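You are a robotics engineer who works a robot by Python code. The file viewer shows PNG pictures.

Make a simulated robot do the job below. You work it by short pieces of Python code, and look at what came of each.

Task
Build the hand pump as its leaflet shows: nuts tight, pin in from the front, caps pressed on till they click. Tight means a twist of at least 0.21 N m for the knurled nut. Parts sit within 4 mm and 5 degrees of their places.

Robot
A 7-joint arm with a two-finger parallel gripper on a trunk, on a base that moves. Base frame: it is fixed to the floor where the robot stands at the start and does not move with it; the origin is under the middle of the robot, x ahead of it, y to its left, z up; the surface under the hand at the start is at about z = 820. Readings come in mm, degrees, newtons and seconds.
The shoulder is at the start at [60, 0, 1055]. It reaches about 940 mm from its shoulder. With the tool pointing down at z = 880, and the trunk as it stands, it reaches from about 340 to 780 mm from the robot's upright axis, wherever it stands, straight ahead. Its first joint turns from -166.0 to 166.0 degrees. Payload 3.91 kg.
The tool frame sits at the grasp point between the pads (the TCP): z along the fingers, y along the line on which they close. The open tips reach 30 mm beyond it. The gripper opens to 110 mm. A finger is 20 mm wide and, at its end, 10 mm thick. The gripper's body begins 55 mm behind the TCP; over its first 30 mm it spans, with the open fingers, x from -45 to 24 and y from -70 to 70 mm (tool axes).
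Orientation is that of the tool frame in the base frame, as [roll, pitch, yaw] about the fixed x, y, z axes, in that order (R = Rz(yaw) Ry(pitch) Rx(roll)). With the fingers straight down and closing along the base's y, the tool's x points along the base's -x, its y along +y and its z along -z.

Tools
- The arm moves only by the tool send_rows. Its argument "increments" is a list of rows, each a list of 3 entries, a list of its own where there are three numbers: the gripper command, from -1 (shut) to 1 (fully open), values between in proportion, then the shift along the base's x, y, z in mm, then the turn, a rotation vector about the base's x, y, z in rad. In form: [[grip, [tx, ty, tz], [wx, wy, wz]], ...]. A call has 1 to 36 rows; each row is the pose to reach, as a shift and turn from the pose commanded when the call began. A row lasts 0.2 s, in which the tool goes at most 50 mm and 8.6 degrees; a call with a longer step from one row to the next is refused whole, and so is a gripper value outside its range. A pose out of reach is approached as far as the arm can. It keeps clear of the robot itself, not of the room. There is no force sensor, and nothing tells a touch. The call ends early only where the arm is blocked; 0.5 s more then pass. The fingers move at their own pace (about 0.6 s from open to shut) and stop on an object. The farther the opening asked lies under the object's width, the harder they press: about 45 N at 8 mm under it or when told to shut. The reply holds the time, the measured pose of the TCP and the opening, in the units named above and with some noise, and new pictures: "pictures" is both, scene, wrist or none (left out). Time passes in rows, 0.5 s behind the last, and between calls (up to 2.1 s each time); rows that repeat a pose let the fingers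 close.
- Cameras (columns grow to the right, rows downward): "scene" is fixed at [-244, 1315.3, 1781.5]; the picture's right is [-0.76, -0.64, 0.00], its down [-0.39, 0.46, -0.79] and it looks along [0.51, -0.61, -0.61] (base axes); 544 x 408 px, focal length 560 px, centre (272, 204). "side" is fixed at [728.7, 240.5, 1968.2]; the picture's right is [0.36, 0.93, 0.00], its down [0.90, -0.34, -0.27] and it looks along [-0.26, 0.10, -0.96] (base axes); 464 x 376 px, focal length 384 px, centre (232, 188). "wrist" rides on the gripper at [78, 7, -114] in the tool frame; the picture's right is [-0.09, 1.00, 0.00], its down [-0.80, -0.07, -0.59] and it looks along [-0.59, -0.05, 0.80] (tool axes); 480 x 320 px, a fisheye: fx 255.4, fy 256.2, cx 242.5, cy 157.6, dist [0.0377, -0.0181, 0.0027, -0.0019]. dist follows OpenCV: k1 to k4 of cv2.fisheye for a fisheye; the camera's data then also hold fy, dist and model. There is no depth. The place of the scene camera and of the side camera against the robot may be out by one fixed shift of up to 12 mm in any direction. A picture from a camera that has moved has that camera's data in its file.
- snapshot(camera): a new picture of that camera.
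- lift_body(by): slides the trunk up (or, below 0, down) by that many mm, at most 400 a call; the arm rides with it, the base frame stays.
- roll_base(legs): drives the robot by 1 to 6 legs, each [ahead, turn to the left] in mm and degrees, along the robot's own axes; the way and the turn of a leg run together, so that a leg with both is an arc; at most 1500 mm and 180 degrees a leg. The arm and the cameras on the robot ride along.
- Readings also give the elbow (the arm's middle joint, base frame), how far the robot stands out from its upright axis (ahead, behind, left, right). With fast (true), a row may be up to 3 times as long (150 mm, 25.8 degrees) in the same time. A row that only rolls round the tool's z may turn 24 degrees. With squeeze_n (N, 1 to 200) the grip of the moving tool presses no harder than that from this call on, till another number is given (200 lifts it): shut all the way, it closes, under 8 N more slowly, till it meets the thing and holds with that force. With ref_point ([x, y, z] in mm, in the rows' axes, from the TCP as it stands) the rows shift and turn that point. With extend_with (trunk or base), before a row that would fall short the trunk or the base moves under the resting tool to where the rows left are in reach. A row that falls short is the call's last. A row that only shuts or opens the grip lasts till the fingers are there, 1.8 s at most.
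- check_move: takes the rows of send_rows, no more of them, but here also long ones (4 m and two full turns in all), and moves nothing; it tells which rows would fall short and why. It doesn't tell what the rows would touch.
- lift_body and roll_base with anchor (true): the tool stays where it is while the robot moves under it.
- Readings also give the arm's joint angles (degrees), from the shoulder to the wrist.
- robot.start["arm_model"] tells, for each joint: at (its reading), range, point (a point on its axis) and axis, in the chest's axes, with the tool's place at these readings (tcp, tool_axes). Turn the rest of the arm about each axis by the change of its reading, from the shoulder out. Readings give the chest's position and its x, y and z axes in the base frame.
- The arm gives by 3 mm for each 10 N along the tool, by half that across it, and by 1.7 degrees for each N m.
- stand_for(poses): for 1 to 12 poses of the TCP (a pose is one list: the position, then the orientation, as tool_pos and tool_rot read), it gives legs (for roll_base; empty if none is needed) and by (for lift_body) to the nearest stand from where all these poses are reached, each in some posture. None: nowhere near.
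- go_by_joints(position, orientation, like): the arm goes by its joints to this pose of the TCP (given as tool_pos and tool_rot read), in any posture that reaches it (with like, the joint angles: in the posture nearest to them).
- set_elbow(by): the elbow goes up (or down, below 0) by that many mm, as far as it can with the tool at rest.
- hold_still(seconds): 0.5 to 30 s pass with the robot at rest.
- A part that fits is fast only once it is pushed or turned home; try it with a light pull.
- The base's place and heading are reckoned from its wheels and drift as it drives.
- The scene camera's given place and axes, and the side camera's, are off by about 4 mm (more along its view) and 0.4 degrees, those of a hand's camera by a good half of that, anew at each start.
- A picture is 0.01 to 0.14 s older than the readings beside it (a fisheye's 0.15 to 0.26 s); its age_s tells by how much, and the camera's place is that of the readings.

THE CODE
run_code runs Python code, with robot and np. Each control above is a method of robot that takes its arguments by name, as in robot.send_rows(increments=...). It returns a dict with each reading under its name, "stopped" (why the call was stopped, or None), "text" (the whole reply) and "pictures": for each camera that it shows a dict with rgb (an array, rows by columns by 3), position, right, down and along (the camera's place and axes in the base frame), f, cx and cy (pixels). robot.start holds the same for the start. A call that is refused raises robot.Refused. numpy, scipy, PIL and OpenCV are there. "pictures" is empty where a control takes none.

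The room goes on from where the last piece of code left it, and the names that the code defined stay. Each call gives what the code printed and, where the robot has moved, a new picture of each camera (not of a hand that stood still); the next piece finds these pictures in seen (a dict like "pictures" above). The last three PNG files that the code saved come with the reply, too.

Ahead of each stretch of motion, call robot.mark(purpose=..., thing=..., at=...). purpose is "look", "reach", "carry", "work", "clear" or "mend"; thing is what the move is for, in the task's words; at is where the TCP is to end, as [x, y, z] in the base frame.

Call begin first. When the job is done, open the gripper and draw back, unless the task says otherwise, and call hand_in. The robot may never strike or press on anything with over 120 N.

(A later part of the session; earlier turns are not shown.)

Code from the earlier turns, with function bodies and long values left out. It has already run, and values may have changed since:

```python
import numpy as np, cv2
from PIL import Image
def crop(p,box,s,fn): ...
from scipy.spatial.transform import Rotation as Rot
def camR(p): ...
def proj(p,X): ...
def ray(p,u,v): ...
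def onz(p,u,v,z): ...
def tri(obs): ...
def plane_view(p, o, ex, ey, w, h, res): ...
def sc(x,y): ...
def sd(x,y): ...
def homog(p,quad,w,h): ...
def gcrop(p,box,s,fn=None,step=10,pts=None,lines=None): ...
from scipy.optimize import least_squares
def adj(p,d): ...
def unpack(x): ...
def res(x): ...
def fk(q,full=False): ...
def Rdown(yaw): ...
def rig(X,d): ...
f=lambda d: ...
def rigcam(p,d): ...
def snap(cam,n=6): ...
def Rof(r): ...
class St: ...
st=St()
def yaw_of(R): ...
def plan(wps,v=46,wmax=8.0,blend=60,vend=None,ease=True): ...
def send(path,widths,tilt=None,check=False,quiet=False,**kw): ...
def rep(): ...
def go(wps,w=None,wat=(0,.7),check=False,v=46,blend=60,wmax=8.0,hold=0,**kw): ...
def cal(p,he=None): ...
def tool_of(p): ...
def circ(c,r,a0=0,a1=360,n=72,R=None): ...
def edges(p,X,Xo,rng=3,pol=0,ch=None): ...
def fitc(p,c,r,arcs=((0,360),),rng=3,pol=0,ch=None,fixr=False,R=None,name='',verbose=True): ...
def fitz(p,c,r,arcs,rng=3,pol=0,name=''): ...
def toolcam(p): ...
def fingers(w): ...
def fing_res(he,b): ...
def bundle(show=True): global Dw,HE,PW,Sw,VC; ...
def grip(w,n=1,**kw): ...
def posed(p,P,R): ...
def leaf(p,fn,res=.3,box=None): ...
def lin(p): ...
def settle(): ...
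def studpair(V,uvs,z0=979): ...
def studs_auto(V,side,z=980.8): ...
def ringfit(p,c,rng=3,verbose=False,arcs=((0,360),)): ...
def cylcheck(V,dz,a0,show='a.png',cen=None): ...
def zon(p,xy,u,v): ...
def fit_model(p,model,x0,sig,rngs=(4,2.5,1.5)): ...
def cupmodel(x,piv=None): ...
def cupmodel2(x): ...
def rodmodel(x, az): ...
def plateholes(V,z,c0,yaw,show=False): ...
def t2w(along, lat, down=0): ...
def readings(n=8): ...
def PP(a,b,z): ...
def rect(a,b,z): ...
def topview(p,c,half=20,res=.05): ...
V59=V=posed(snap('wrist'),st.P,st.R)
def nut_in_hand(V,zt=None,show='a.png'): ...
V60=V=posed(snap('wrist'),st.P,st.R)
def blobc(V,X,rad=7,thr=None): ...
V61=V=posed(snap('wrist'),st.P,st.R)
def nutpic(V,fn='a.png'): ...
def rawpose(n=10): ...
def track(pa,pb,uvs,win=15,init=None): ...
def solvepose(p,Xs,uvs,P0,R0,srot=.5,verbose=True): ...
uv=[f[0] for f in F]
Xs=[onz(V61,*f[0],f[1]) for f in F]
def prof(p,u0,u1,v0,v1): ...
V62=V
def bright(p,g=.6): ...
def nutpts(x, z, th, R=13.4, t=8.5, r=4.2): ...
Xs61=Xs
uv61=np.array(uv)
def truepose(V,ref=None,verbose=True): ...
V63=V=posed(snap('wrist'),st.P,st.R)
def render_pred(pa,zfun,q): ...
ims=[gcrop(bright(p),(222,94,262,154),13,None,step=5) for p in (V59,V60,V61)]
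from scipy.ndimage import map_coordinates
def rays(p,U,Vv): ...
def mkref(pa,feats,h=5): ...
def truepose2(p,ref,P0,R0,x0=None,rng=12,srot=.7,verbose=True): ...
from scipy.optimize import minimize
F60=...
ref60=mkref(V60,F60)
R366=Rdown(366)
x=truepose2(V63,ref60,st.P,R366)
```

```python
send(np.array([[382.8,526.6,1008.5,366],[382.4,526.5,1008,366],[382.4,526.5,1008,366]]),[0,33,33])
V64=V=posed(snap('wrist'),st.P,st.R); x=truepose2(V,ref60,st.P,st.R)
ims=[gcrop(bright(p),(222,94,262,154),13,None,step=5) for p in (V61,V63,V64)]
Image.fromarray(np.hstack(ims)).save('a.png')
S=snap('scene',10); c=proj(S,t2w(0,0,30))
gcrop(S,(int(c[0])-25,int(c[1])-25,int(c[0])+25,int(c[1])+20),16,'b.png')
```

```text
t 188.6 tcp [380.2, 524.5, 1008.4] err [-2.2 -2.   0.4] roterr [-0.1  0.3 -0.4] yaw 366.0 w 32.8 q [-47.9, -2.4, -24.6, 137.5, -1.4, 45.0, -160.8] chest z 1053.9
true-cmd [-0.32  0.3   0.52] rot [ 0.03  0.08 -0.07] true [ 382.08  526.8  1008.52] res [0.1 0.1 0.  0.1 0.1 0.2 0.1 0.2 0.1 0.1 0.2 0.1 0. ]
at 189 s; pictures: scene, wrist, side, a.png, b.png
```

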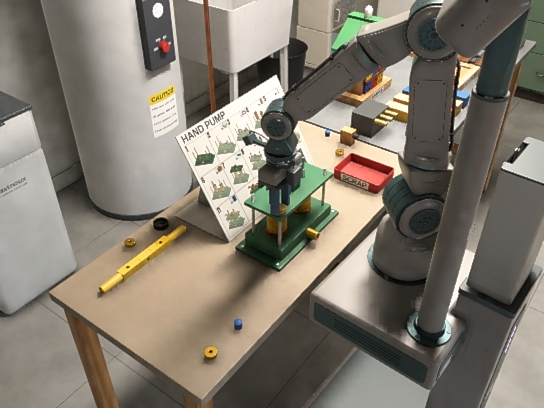

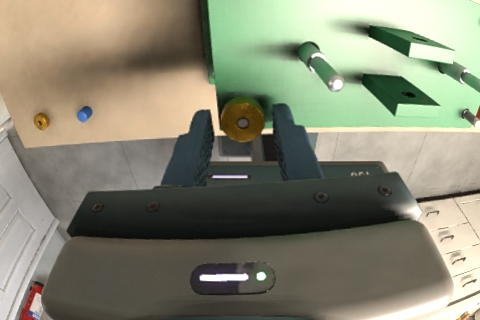

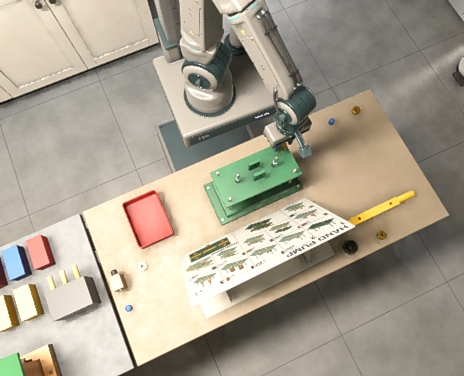

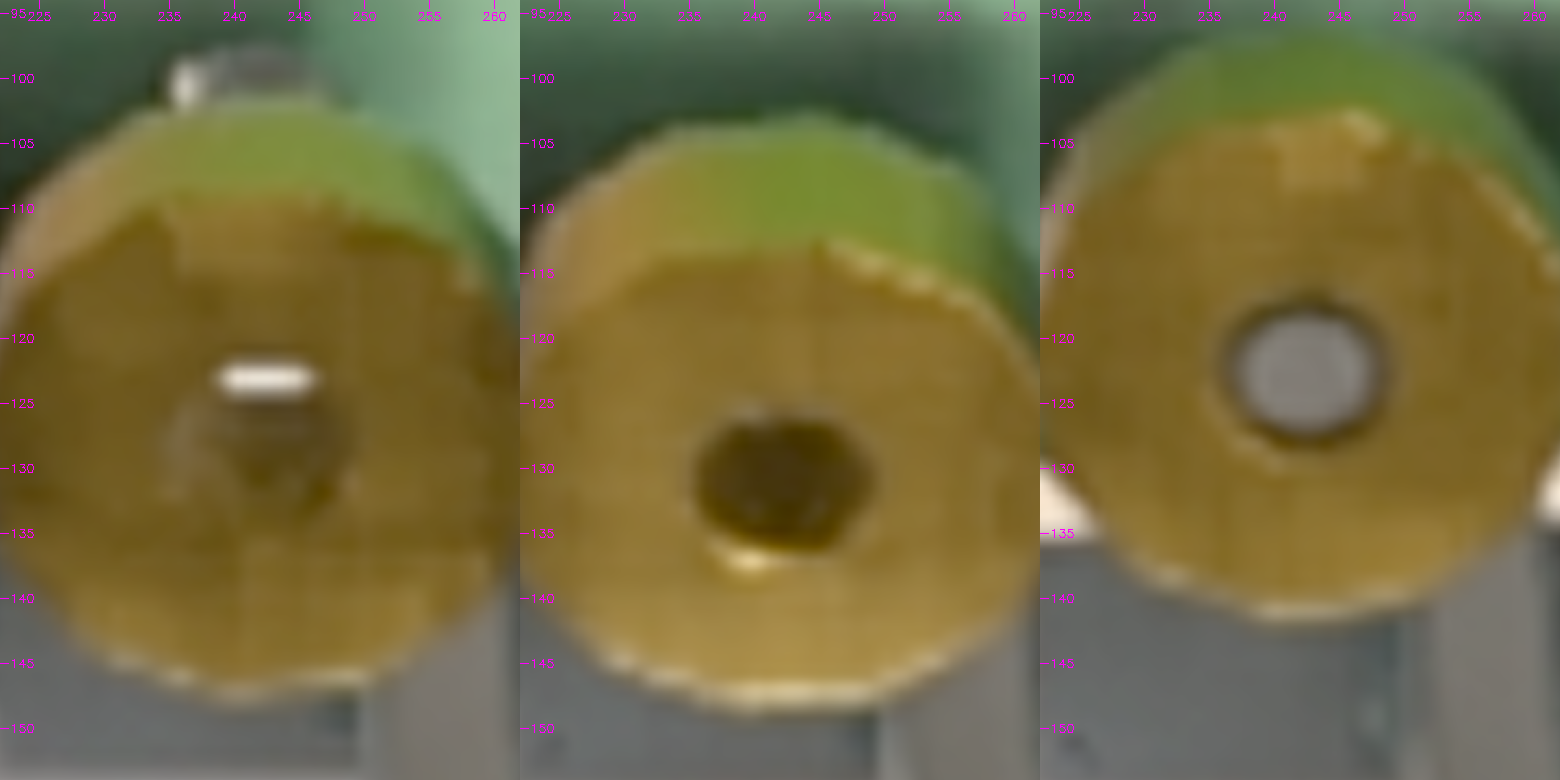

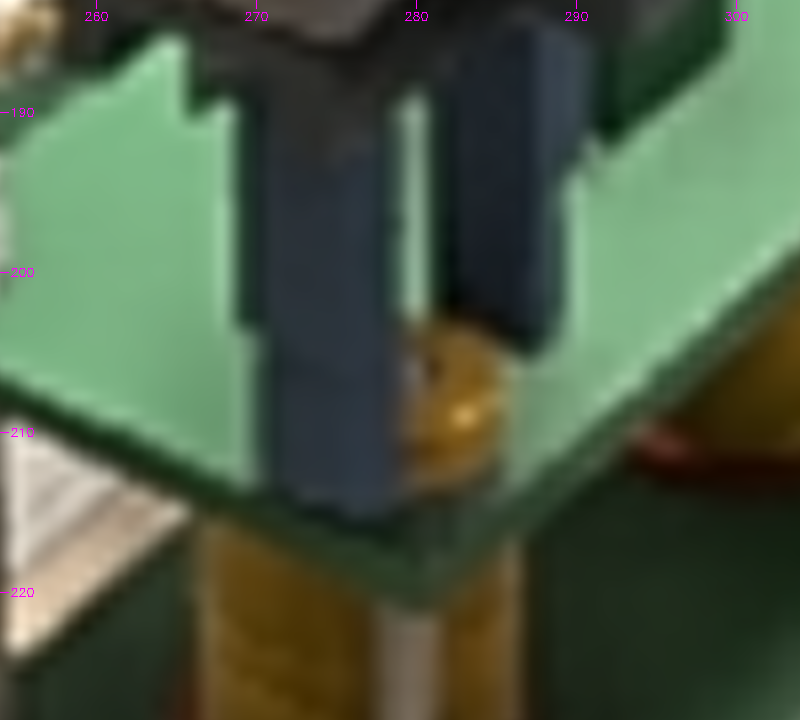

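```python
sx=onz(V,242.5,122.6,981.3); print(sx)
P=sx[:2]
send(np.array([[*P,1003,369],[*P,1000,372]]),[33,33],quiet=True)
grip(0,squeeze_n=22,quiet=True)
V65=V=posed(snap('wrist'),st.P,st.R); x=truepose2(V,ref60,st.P,st.R); rep()
robot.mark(purpose='work',thing='nut',at=[*P,997])
def turn(dyaw,dz,w=0,step=22,**kw):
    n=int(np.ceil(abs(dyaw)/step)); f=np.arange(1,n+1)/n
    path=np.c_[np.tile(st.P[:2],(n,1)),st.P[2]+dz*f,st.yaw+dyaw*f]
    return send(path,[w]*n,**kw)
try:
    turn(-330,-3)
except robot.Refused as ex: print('refused',ex)
V66=V=posed(snap('wrist'),st.P,st.R)
ims=[gcrop(bright(p),(217,94,267,154),12,None,step=5) for p in (V65,V66)]
Image.fromarray(np.hstack(ims)).save('a.png')
```

```text
[382.16 526.16 981.3 ]
true-cmd [0.57 0.73 0.34] rot [-0.06  0.09  0.15] true [ 382.73  526.89 1000.34] res [0.1 0.2 0.1 0.3 0.3 0.2 0.1 0.3 0.  0.3 0.6 0.1 0.2]
t 190.1 tcp [382.2, 524.2, 999.4] err [ 0.  -2.  -0.6] roterr [-0.4  0.3 -0.1] yaw 372.0 w 26.9 q [-47.8, -1.2, -24.7, 138.0, -0.9, 43.5, -167.6] chest z 1053.9
t 193.6 tcp [382.3, 524.4, 999.1] err [ 0.1 -1.8  2.1] roterr [-0.4  0.2 -0.2] yaw 42.0 w 26.9 q [-34.2, -1.0, -11.3, 138.2, -0.6, 43.0, 162.1] chest z 1054.0
at 194 s; pictures: scene, wrist, side, a.png
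```

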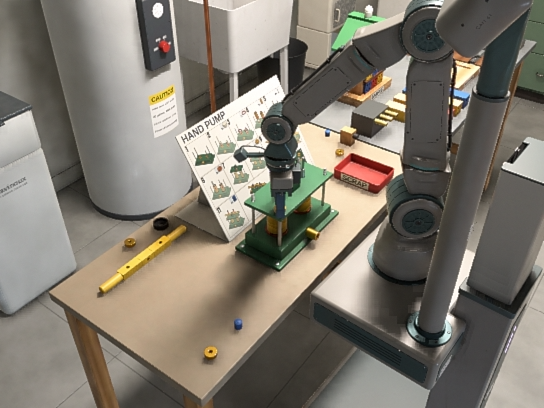

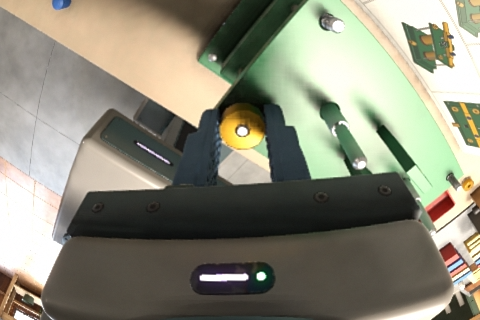

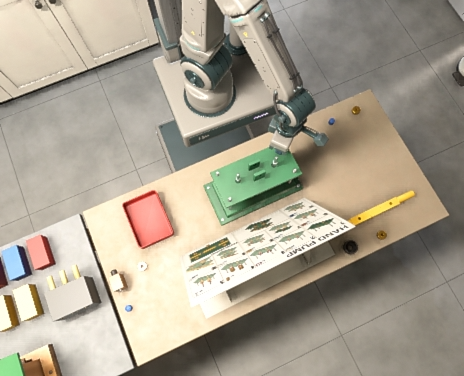

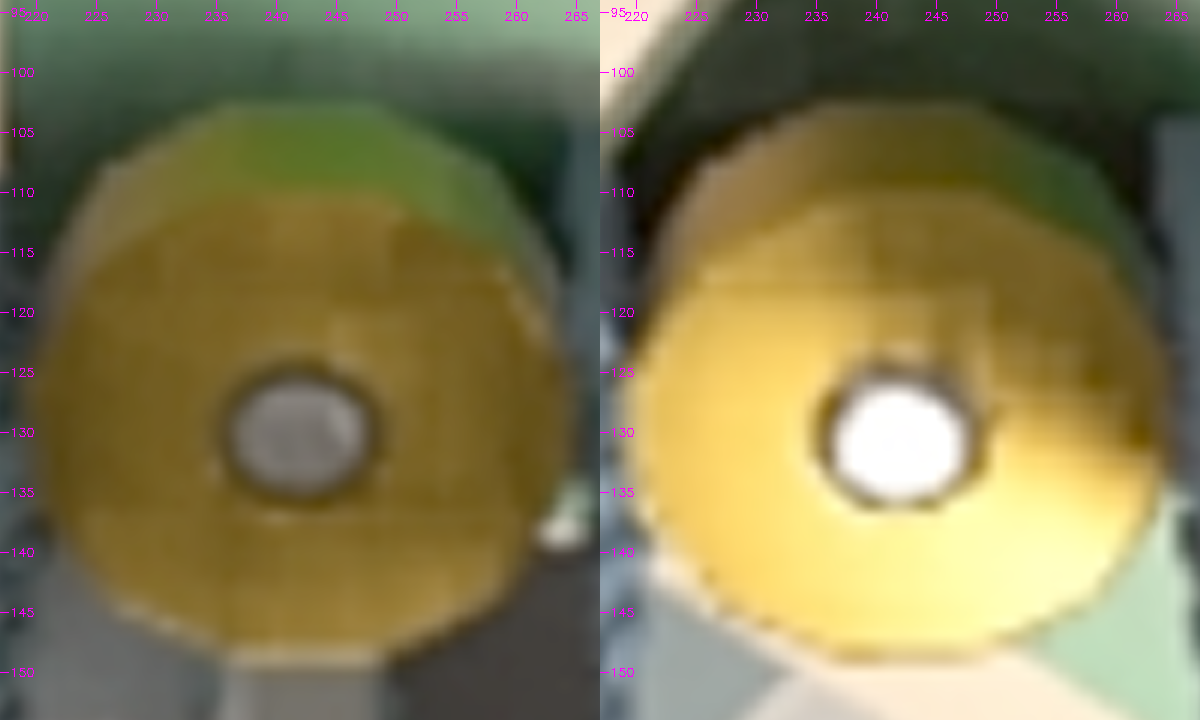

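```python
def stroke(z0,dz,ang=330,sq=22,back=330):
    P=st.P[:2].copy(); y0=st.yaw; zc=st.P[2]
    n=int(np.ceil(back/23.7)); f=np.arange(1,n+1)/n
    a=np.c_[np.tile(P,(n,1)),zc+(z0-zc)*f,y0+back*f]
    m=int(np.ceil(ang/23.7)); g=np.arange(1,m+1)/m
    b=np.c_[np.tile(P,(m,1)),z0+dz*g,y0+back-ang*g]
    path=np.r_[[np.r_[P,zc,y0]],a,[a[-1]],[a[-1]],b]; ws=[33]+[33]*n+[33,0]+[0]*m
    return send(path,ws,squeeze_n=sq)
x=truepose2(V66,ref60,st.P,st.R,x0=[0,0,2,0,0,0])
o=stroke(998.3,-2.0)
V67=V=posed(snap('wrist'),st.P,st.R); x=truepose2(V,ref60,st.P,st.R,x0=[0,0,2,0,0,0])
ims=[gcrop(bright(p,.8),(222,94,262,154),13,None,step=5) for p in (V65,V66,V67)]
Image.fromarray(np.hstack(ims)).save('a.png')
```

```text
true-cmd [2.39 4.7  4.44] rot [ 0.07 -0.11  1.14] true [ 384.55  530.86 1001.44] res [2.1 2.7 4.5 0.2]
t 201.3 tcp [382.3, 525.4, 997.9] err [ 0.1 -0.8  1.6] roterr [-0.5  0.2 -0.4] yaw 42.0 w 25.2 q [-24.3, -0.8, -1.4, 138.4, -0.4, 42.8, 162.0] chest z 1054.0
true-cmd [14.7  13.13  3.54] rot [-0.43  0.68 -6.71] true [396.86 539.29 999.84] res [ 0.1  1.6 12.7  0.2  0.2]
at 201 s; pictures: scene, wrist, side, a.png
```

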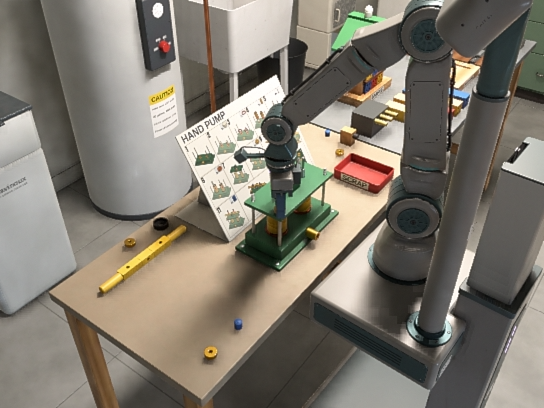

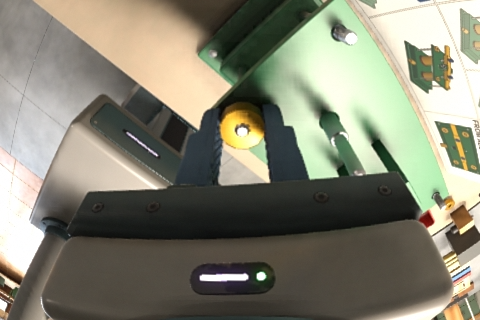

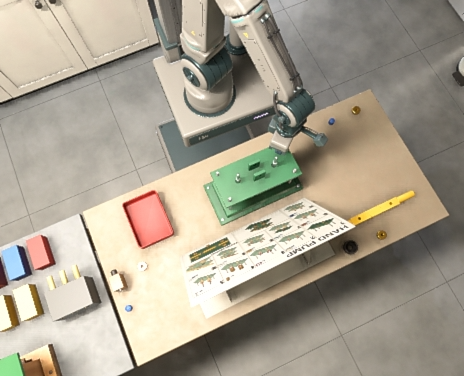

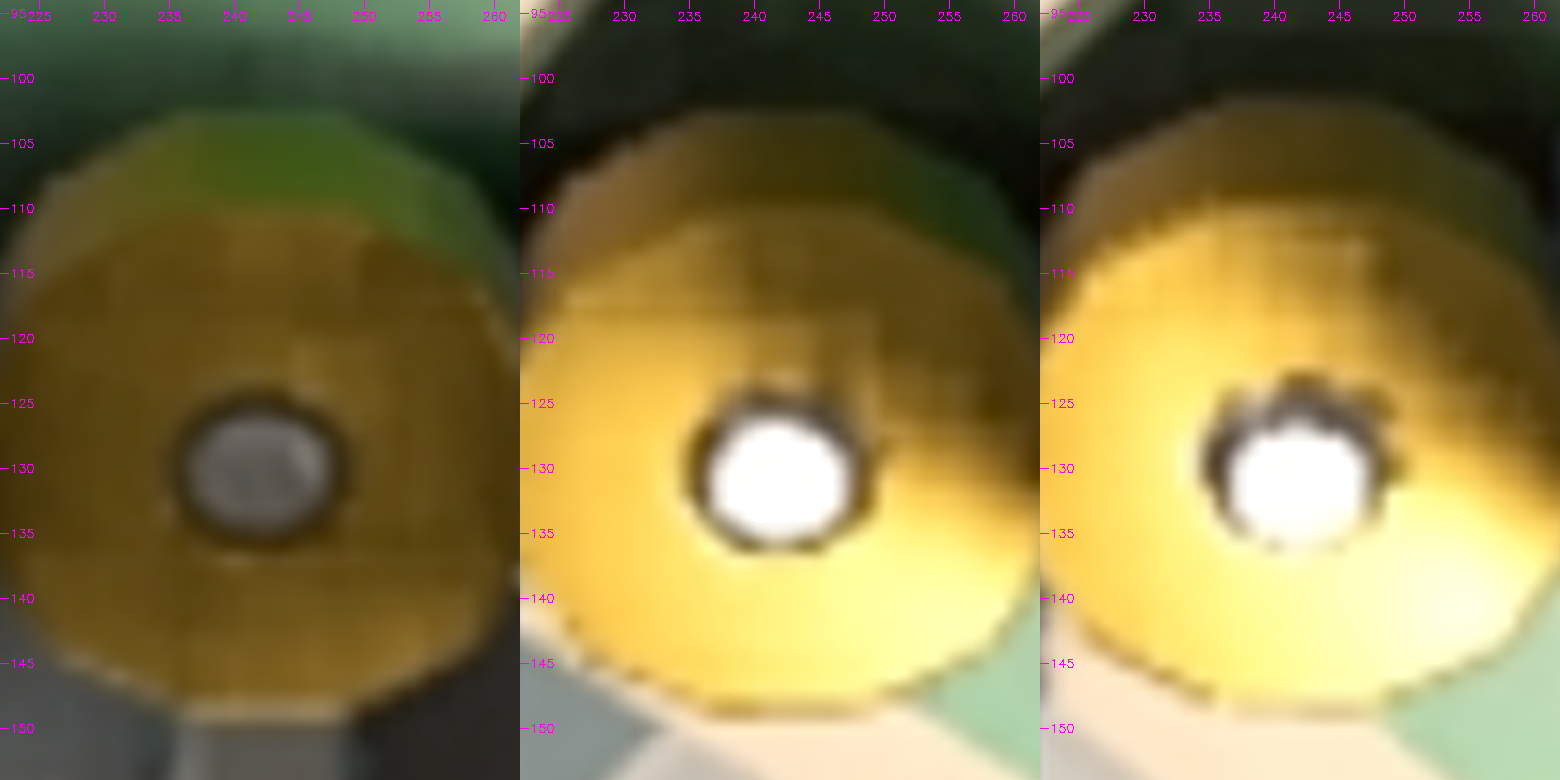

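```python
F66=[((338,26),980.8),((361,166),1020.5),((213.5,57.5),828),((199,58),828),((466,185),833),((378,126),962.8),((140,140),800),((218,107),962.8),((330,106),962.8)]
ref66=mkref(V66,F66)
x=truepose2(V67,ref66,st.P,st.R,x0=[0,0,1.5,0,0,6],srot=10)
Image.fromarray(np.vstack([gcrop(V66,(0,0,480,200),2.6,None,step=40),gcrop(V67,(0,0,480,200),2.6,None,step=40)])).save('a.png')
D=snap('side',10); c=proj(D,np.array([428,430,980]))
gcrop(D,(c[0]-55,c[1]-55,c[0]+75,c[1]+55),8,'c.png',lines=[rect(113,55,962.8)],pts=[PP(98,40,980.8),PP(-98,40,980.8),PP(-98,-40,980.8)])
print(st.last['text'])
```

```text
true-cmd [ 0.25 -0.91 -3.73] rot [-0.23  0.88  5.95] true [382.41 525.25 992.57] res [0.2 5.5 0.9 0.1 1.9 0.2 1.1 0.5]
t: 201.3
tool_pos: [382.3, 525.4, 997.9]
tool_rot: [179.8, 0.5, 41.6]
gripper_width: 25.2
joint angles: [-24.3, -0.8, -1.4, 138.4, -0.4, 42.8, 162.0]
elbow: [140.5, 421.0, 1436.4]
joints allow a turn about the tool's z of: [10.0, -330.0]
trunk travel left (down, up): [-500.0, 110.0]
robot x, y, heading: [51.2, 407.2, 0.5]
stands out: [422.0, 252.0, 265.0, 258.0]
chest position: [50.4, 407.5, 1054.0]
chest axes: [[1.0, 0.0081, 0.0001], [-0.0081, 1.0, 0.0003], [-0.0001, -0.0003, 1.0]]
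at 201 s; pictures: a.png, c.png
```

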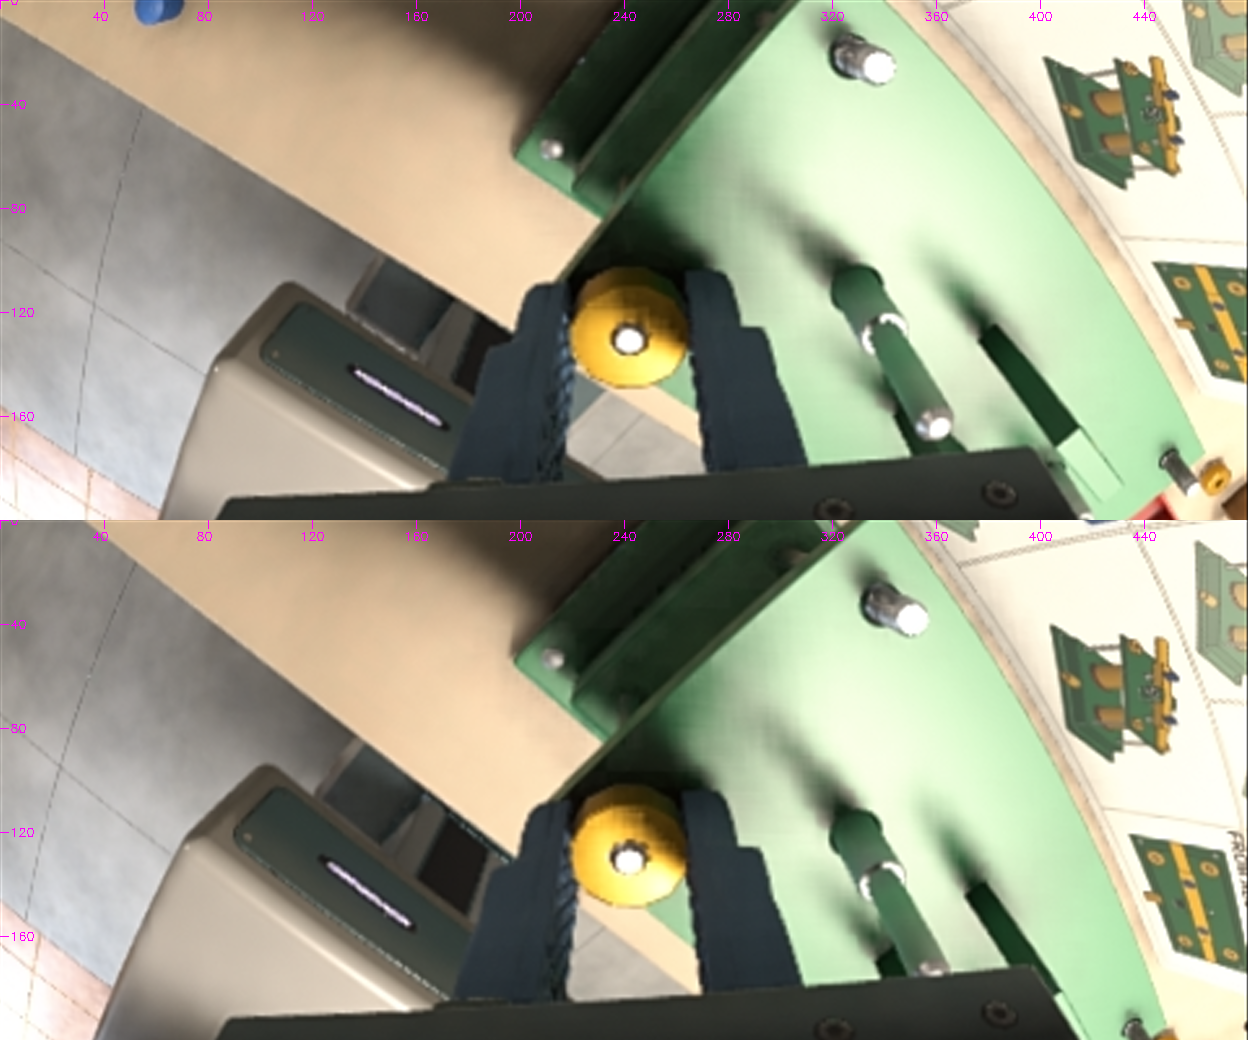

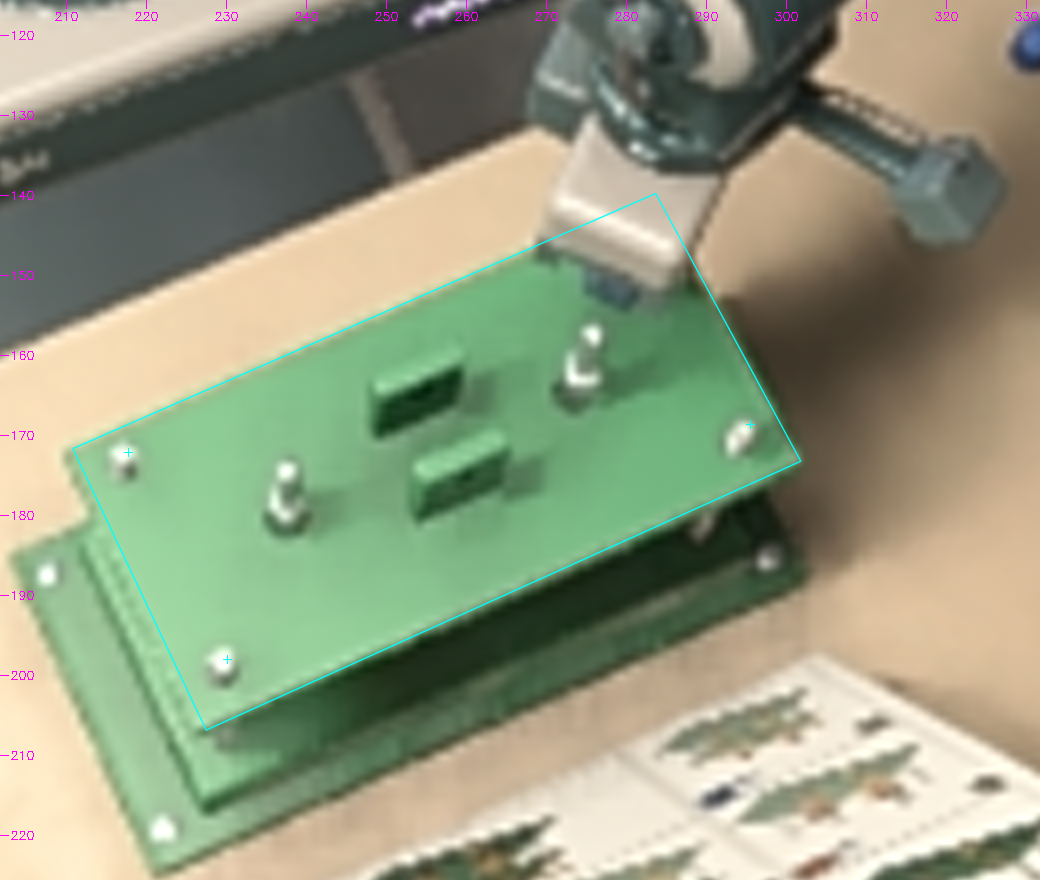

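```python
robot.mark(purpose='clear',thing='nut',at=[382.2,526.2,1000])
P=st.P[:2].copy()
send(np.array([[*P,997,46],[*P,997,46],[*P,997,46]]),[0,36,36])
V68=V=posed(snap('wrist'),st.P,st.R)
x66=truepose2(V66,mkref(V68,[((347,34),980.8),((360,172),1020.5),((213.5,55),828),((199,56),828),((376,139),962.8),((330,114),962.8),((108,96),700)]),np.array([*P,997]),Rdown(42),x0=[0,0,1.5,0,0,0],srot=3)
Image.fromarray(np.vstack([gcrop(V67,(0,0,480,200),2.6,None,step=40),gcrop(V68,(0,0,480,200),2.6,None,step=40)])).save('a.png')
ims=[gcrop(bright(p,.8),(217,94,267,154),12,None,step=5) for p in (V67,V68)]
Image.fromarray(np.hstack(ims)).save('b.png')
```

```text
t 202.2 tcp [382.1, 524.2, 997.6] err [-0.1 -2.   0.6] roterr [-0.4  0.3 -0.1] yaw 46.0 w 36.5 q [-24.3, -0.7, -1.4, 138.2, -0.4, 42.9, 157.8] chest z 1053.9
true-cmd [ 0.54 -0.7   0.99] rot [ 0.01 -0.07  3.47] true [382.7  525.47 997.99] res [0.1 0.1 0.1 0.1 2.3 0.1 1.4]
at 202 s; pictures: scene, wrist, side, a.png, b.png
```

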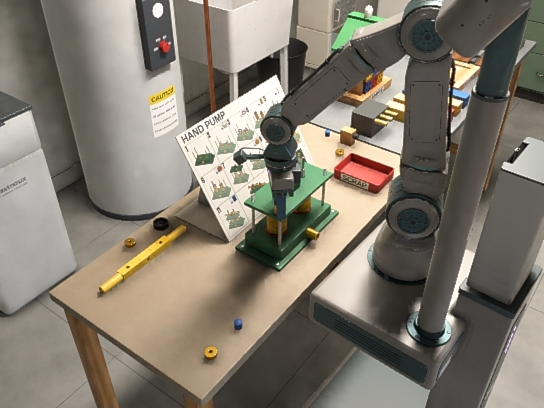

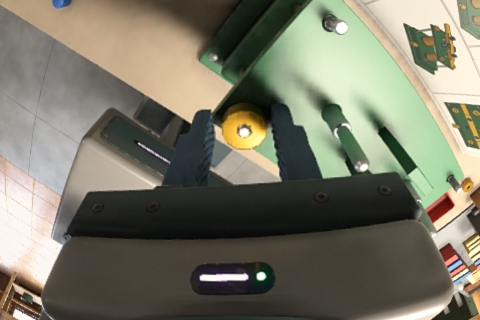

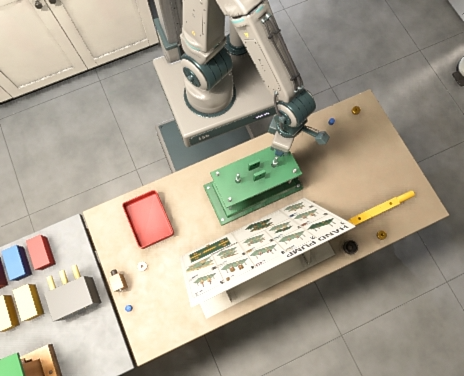

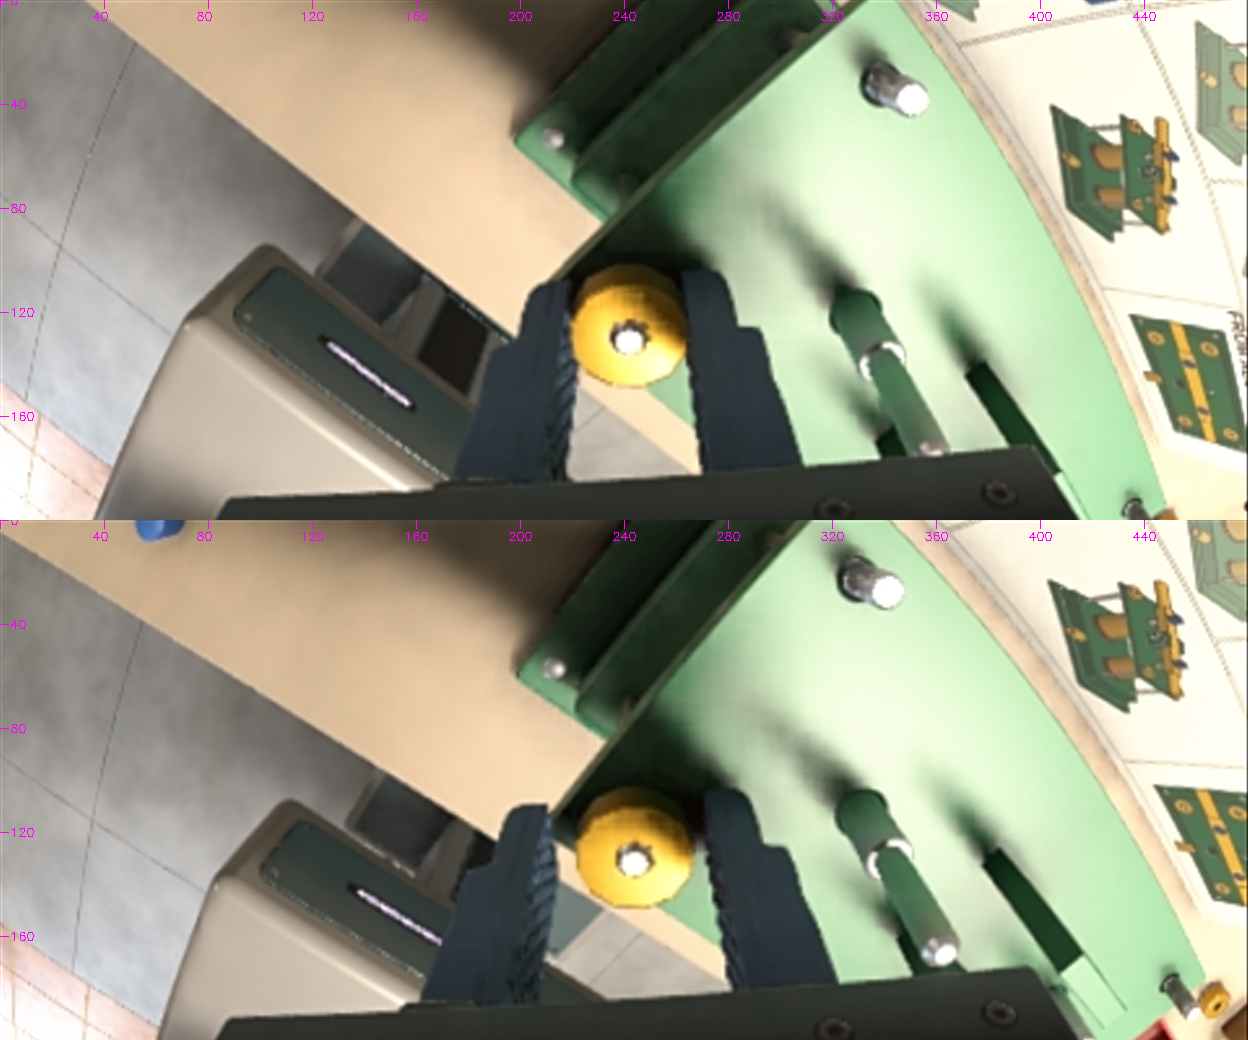

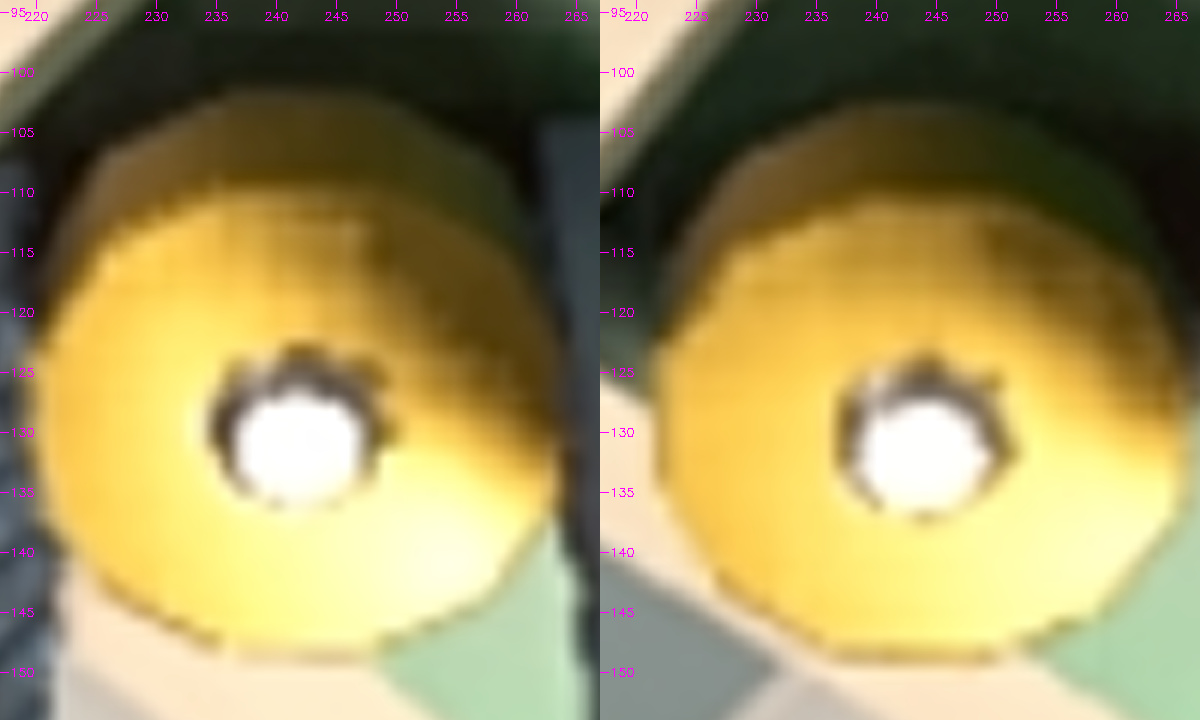

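```python
X1=np.array([381.5,526.3,966.])
for z in (890,910,930,960):
    out=[]
    for yaw in range(60,400,10):
        q=posed(V68,np.array([309,843,z]),Rdown(yaw)); u,v=proj(q,X1); d=X1-q['position']
        if 6<u<474 and 6<v<314 and np.dot(d,q['along'])>0 and (v<175 or u<36 or u>458 or (v<230 and (u<60 or u>425))): out.append((yaw,int(u),int(v),int(np.linalg.norm(d)),round(float(np.degrees(np.arcsin(-d[2]/np.linalg.norm(d)))))))
    print(z,out)
S=snap('scene',12); D=snap('side',12)
for nm,p0 in dict(nut2=(309,843),nut3=(707.5,728),nut4=(532,35.5)).items(): print(nm,np.degrees(np.arctan2(p0[1]-408,p0[0]-110)).round(0),np.hypot(p0[1]-408,p0[0]-110).round(0))
```

```text
890 []
910 [(160, 35, 309, 381, 9)]
930 []
960 [(170, 13, 252, 382, 16)]
nut2 65.0 478.0
nut3 28.0 678.0
nut4 -41.0 563.0
at 202 s; pictures: none, as the robot has not moved
```

```python
for yaw in (162,165,168):
    for z in (920,930): print(yaw,z,proj(posed(V68,np.array([309,843,z]),Rdown(yaw)),X1).round(0))
robot.mark(purpose='reach',thing='nut',at=[309,843,853])
wps=[((382,527,1050),50),((335,700,1030),115),((309,843,975),160),((309,843,922),164)]
try:
    o=go(wps,w=42,wat=(.3,1),hold=2,wmax=14)
except robot.Refused as ex:
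    print('refused',ex); o=go(wps,w=42,wat=(.3,1),hold=2,wmax=8.3)
V69=V=posed(snap('wrist',12),st.P,st.R)
X2=np.array([309,843,833.3]); c=proj(V,X2)
gcrop(V,(c[0]-40,c[1]-30,c[0]+40,c[1]+30),12,'a.png',lines=[circ(X2,13.5,0,360,40)])
c=proj(V,X1); print(c)
gcrop(V,(0,c[1]-40,60,min(320,c[1]+30)),14,'b.png')
```

```text
162 920 [ 30. 298.]
162 930 [ 33. 292.]
165 920 [ 19. 291.]
165 930 [ 22. 285.]
168 920 [  8. 284.]
168 930 [ 11. 277.]
refused row 2 steps farther than a row can; nothing moved
t 205.9 tcp [308.1, 840.0, 922.5] err [-0.9 -3.   0.5] roterr [-0.1 -0.4 -0.5] yaw 164.0 w 42.3 q [-48.5, 30.7, 21.0, 110.1, -16.4, 42.1, 96.1] chest z 1053.9
[ 23.38 292.23]
at 206 s; pictures: scene, wrist, side, a.png, b.png
```

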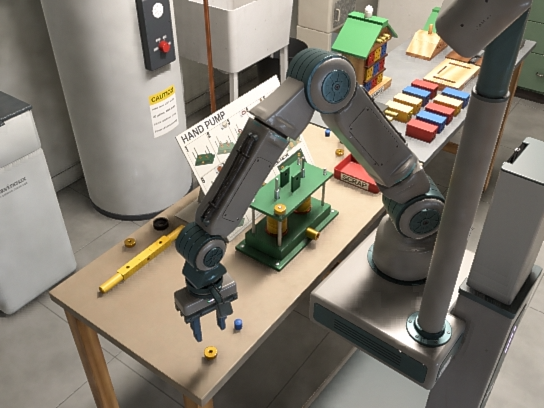

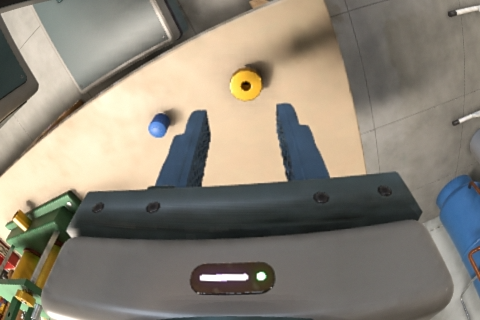

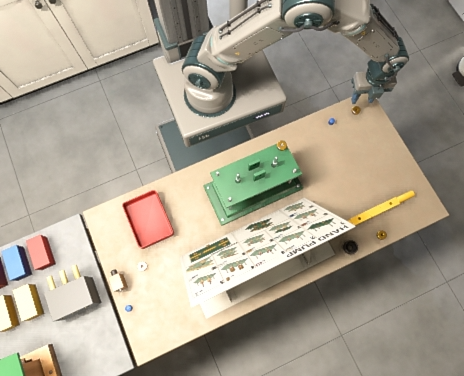

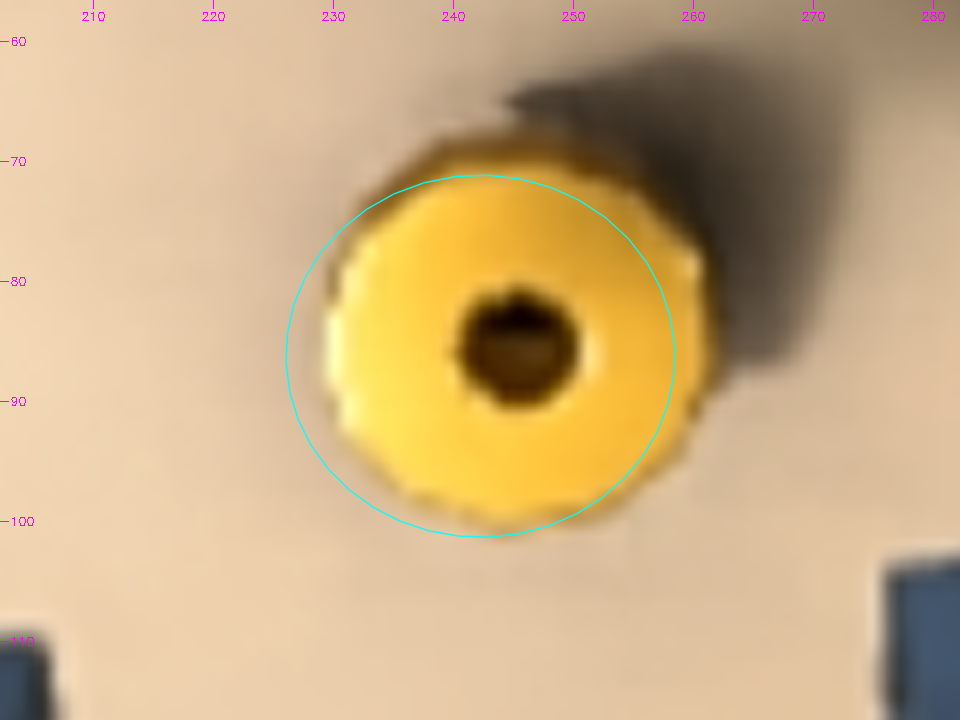

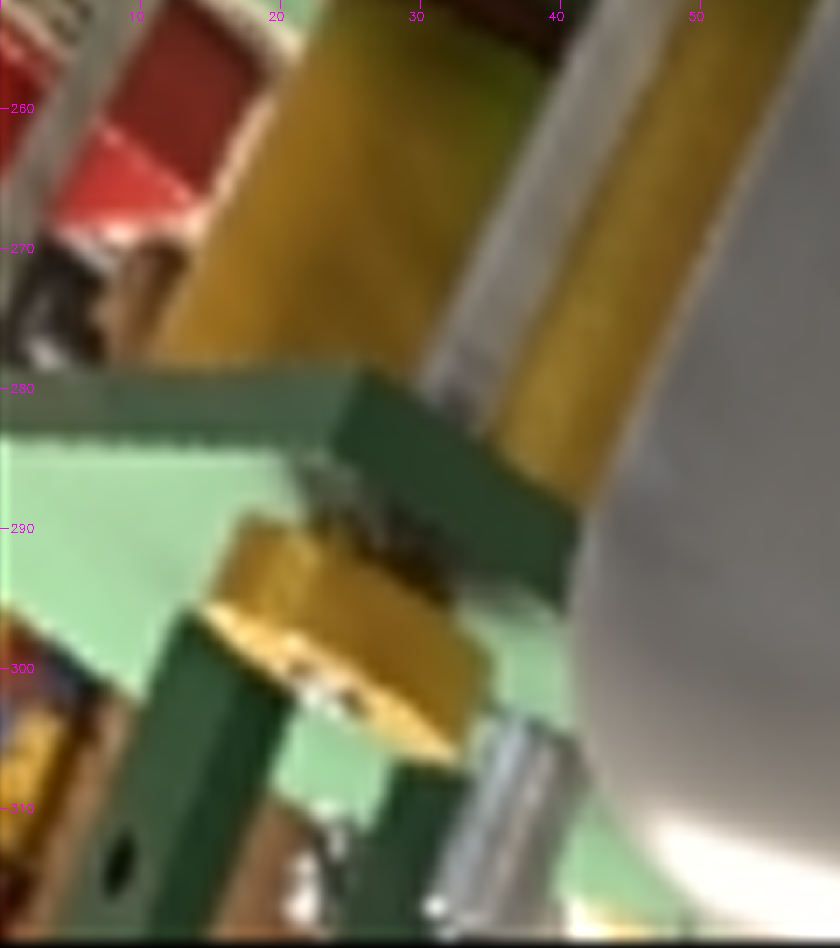

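```python
def lookat(p,X,half=(30,22),res=.05,lines=None,fn=None,g=1):
    d=X-p['position']; d/=np.linalg.norm(d); ex=np.cross(d,[0,0,1.]); ex/=np.linalg.norm(ex); ey=np.cross(d,ex)
    o=X-ex*half[0]-ey*half[1]; im=plane_view(bright(p,g) if g!=1 else p,o,ex,ey,2*half[0],2*half[1],res).copy()
    if lines is not None:
        for L in lines:
            L=np.array(L); r=L-p['position']; t=((X-p['position'])@d)/(r@d); Q=p['position']+r*t[:,None]-o
            uv=np.c_[Q@ex,Q@ey]/res; cv2.polylines(im,[np.int32(uv*16)],False,(0,255,255),1,cv2.LINE_AA,4)
    if fn: Image.fromarray(im).save(fn)
    return im
Xc=np.array([381.5,526.3,968.])
a=lookat(V,Xc,g=.6,res=.06)
b=lookat(V,Xc,g=.6,res=.06,lines=[circ(np.array([381.5,526.3,z]),r,0,360,40) for z,r in((978.8,13.7),(970.3,13.7),(962.8,8))]+[rect(113,55,962.8),rect(113,55,954.8)])
Image.fromarray(np.vstack([a,b])).save('a.png')
S=snap('scene',16)
ims=[]
for X in ([381.5,526.3,978.8],[707.5,728,833.3],[309,845,833.3]):
    ims.append(lookat(S,np.array(X,float),half=(35,35),res=.16,g=.7))
Image.fromarray(np.hstack(ims)).save('b.png')
```

```text
at 206 s; pictures: a.png, b.png
```

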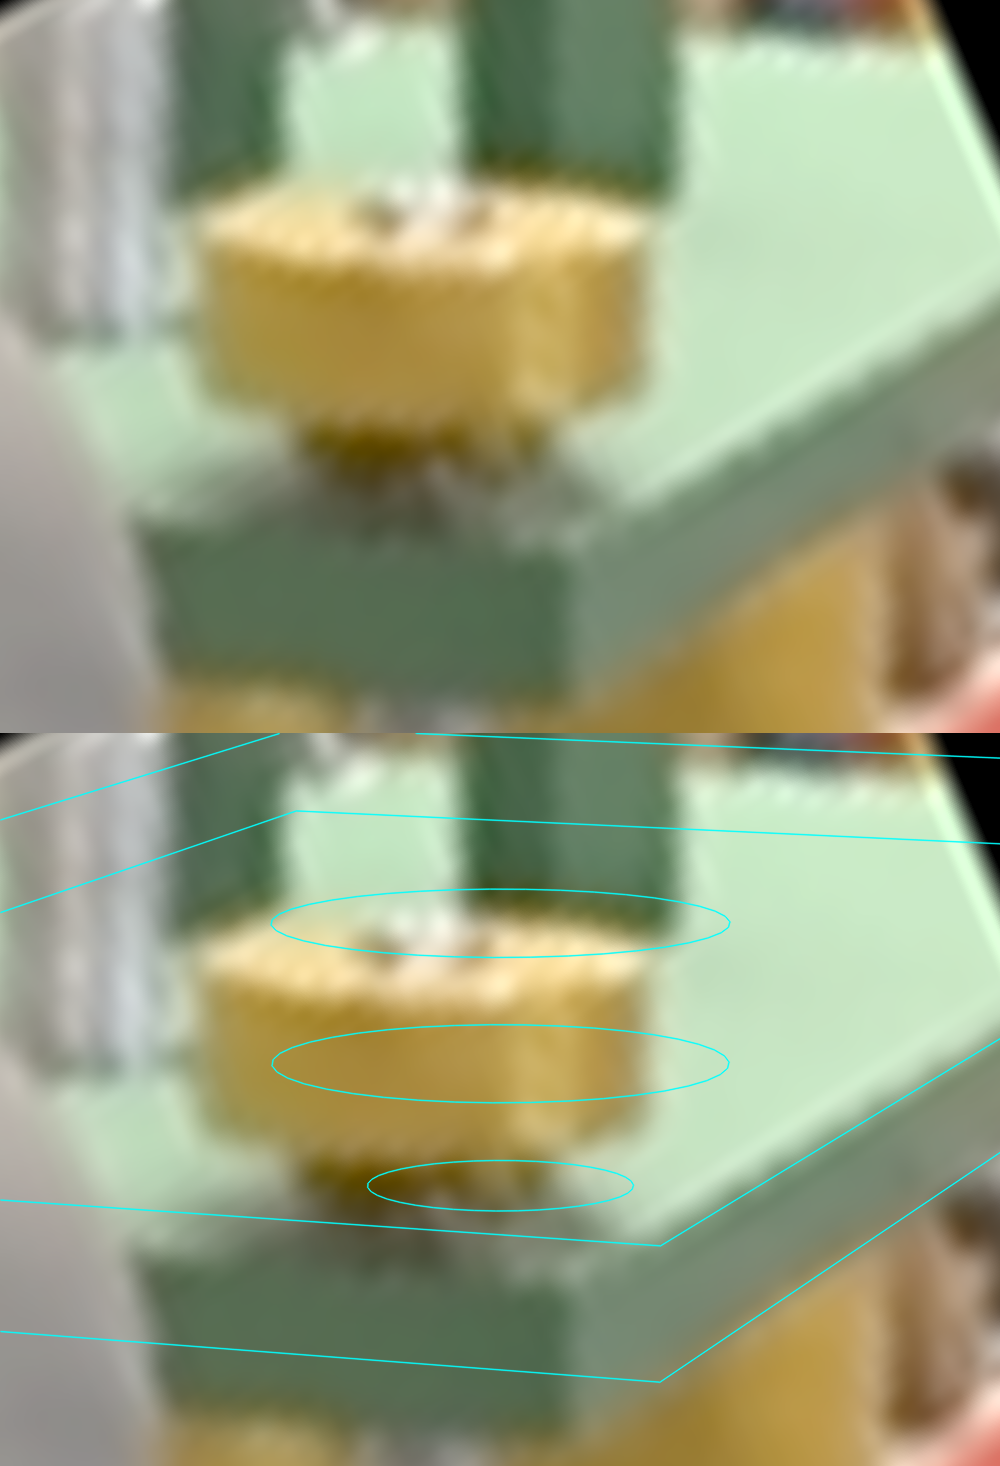

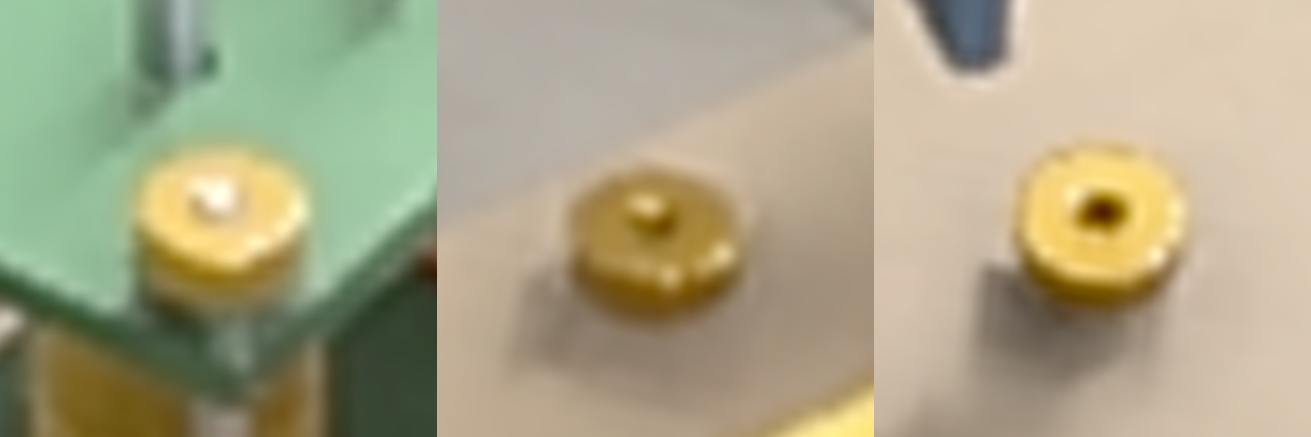

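```python
NH=14.3
def nutfit(V,c0,z=None,show='a.png'):
    z=820.3+NH if z is None else z
    h,r=fitc(V,[c0[0],c0[1],z-.4],4.15,rng=5,name='hole')
    c=h+[0,0,.4]; im=topview(V,c,20,.05); g=im.astype(float)
    # radial edge per angle on the far half, 12-fold phase
    d=c[:2]-V['position'][:2]; a0=np.degrees(np.arctan2(d[1],d[0]))
    A=np.arange(a0-85,a0+85.1,2.5); rr=np.arange(11.5,16,.05); Rr=[]
    for a in A:
        pr=np.stack([map_coordinates(g[...,k],[400-rr*np.sin(np.radians(a))/.05,400+rr*np.cos(np.radians(a))/.05],order=1) for k in range(3)],1)
        s=pr[:,2]/(pr[:,0]+20); gr=np.abs(np.gradient(cv2.GaussianBlur(s[None],(0,0),4)[0])); w=np.clip(gr-.5*gr.max(),0,None); Rr.append((w*rr).sum()/w.sum())
    Rr=np.array(Rr); a=np.radians(A); M=np.c_[np.ones(len(a)),np.cos(a),np.sin(a),np.cos(12*a),np.sin(12*a)]
    s=least_squares(lambda x:M@x-Rr,[13.6,0,0,0,0],loss='cauchy',f_scale=.15).x
    corner=np.degrees(np.arctan2(s[4],s[3]))/12; flat=(corner+15)%30
    print('R',s[0].round(2),'off',s[1:3].round(2),'amp',np.hypot(s[3],s[4]).round(2),'flat normal mod 30',round(flat,1))
    if show:
        pts=np.array([[400+13.9*np.cos(np.radians(corner+30*k))/.05,400-13.9*np.sin(np.radians(corner+30*k))/.05] for k in range(13)])
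        im=im.copy(); cv2.polylines(im,[np.int32(pts)],False,(0,255,255),1); Image.fromarray(im).save(show)
    return c,flat
c2,flat=nutfit(V,(309.3,845.7))
```

```text
hole c [308.91 845.87 834.2 ] r 4.16 n 73 med 0.09
R 13.67 off [-0.22  0.03] amp 0.17 flat normal mod 30 18.5
at 206 s; pictures: a.png
```

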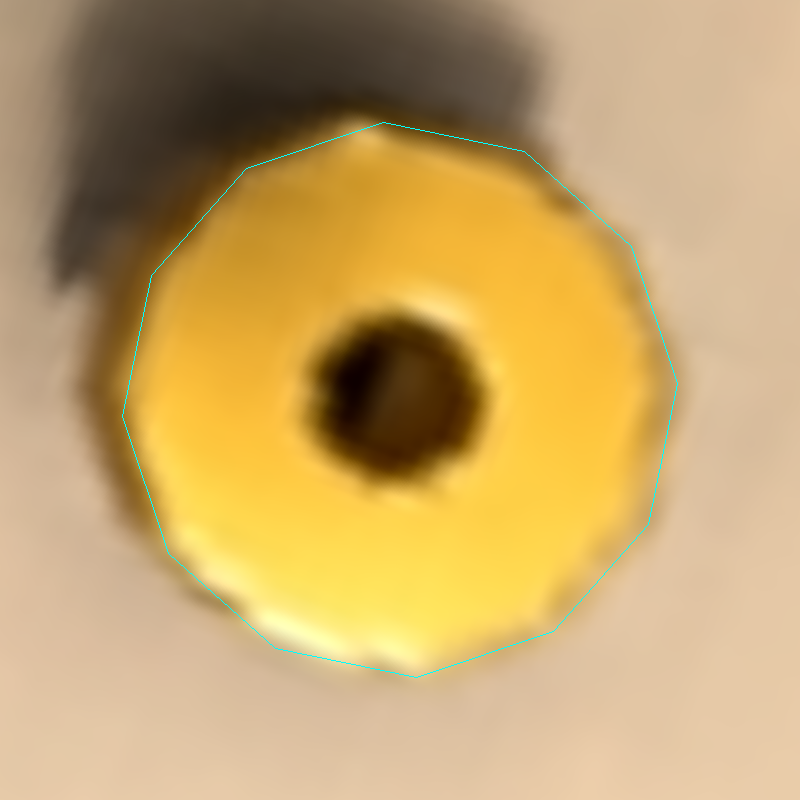

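```python
P=np.array([308.7,845.9])
go([((*P,853.2),198.5)],w=38,wat=(0,1),v=22,hold=2)
V70=V=posed(snap('wrist',8),st.P,st.R)
c,flat=nutfit(V,P); print('in tool',(st.R.T@(c-st.P)).round(2))
print(tri([(V69,*proj(V69,c2)),(V70,*proj(V70,c))]))
gcrop(bright(V,.8),(217,94,267,154),14,'b.png',step=5)
```

```text
t 207.6 tcp [308.5, 843.7, 853.8] err [-0.2 -2.2  0.6] roterr [ 0.  -0.1 -0.2] yaw 198.5 w 38.1 q [-45.6, 40.0, 25.0, 110.4, -27.9, 35.5, 70.7] chest z 1053.9
hole c [308.6  844.42 834.2 ] r 4.49 n 43 med 0.12
R 13.36 off [-0.8  -0.09] amp 0.15 flat normal mod 30 17.9
in tool [ 0.57 -1.37 18.6 ]
(array([310.69, 845.12, 830.37]), [array([-0.1,  0.4]), array([ 0.4, -0.4])])
at 208 s; pictures: scene, wrist, side, a.png, b.png
```

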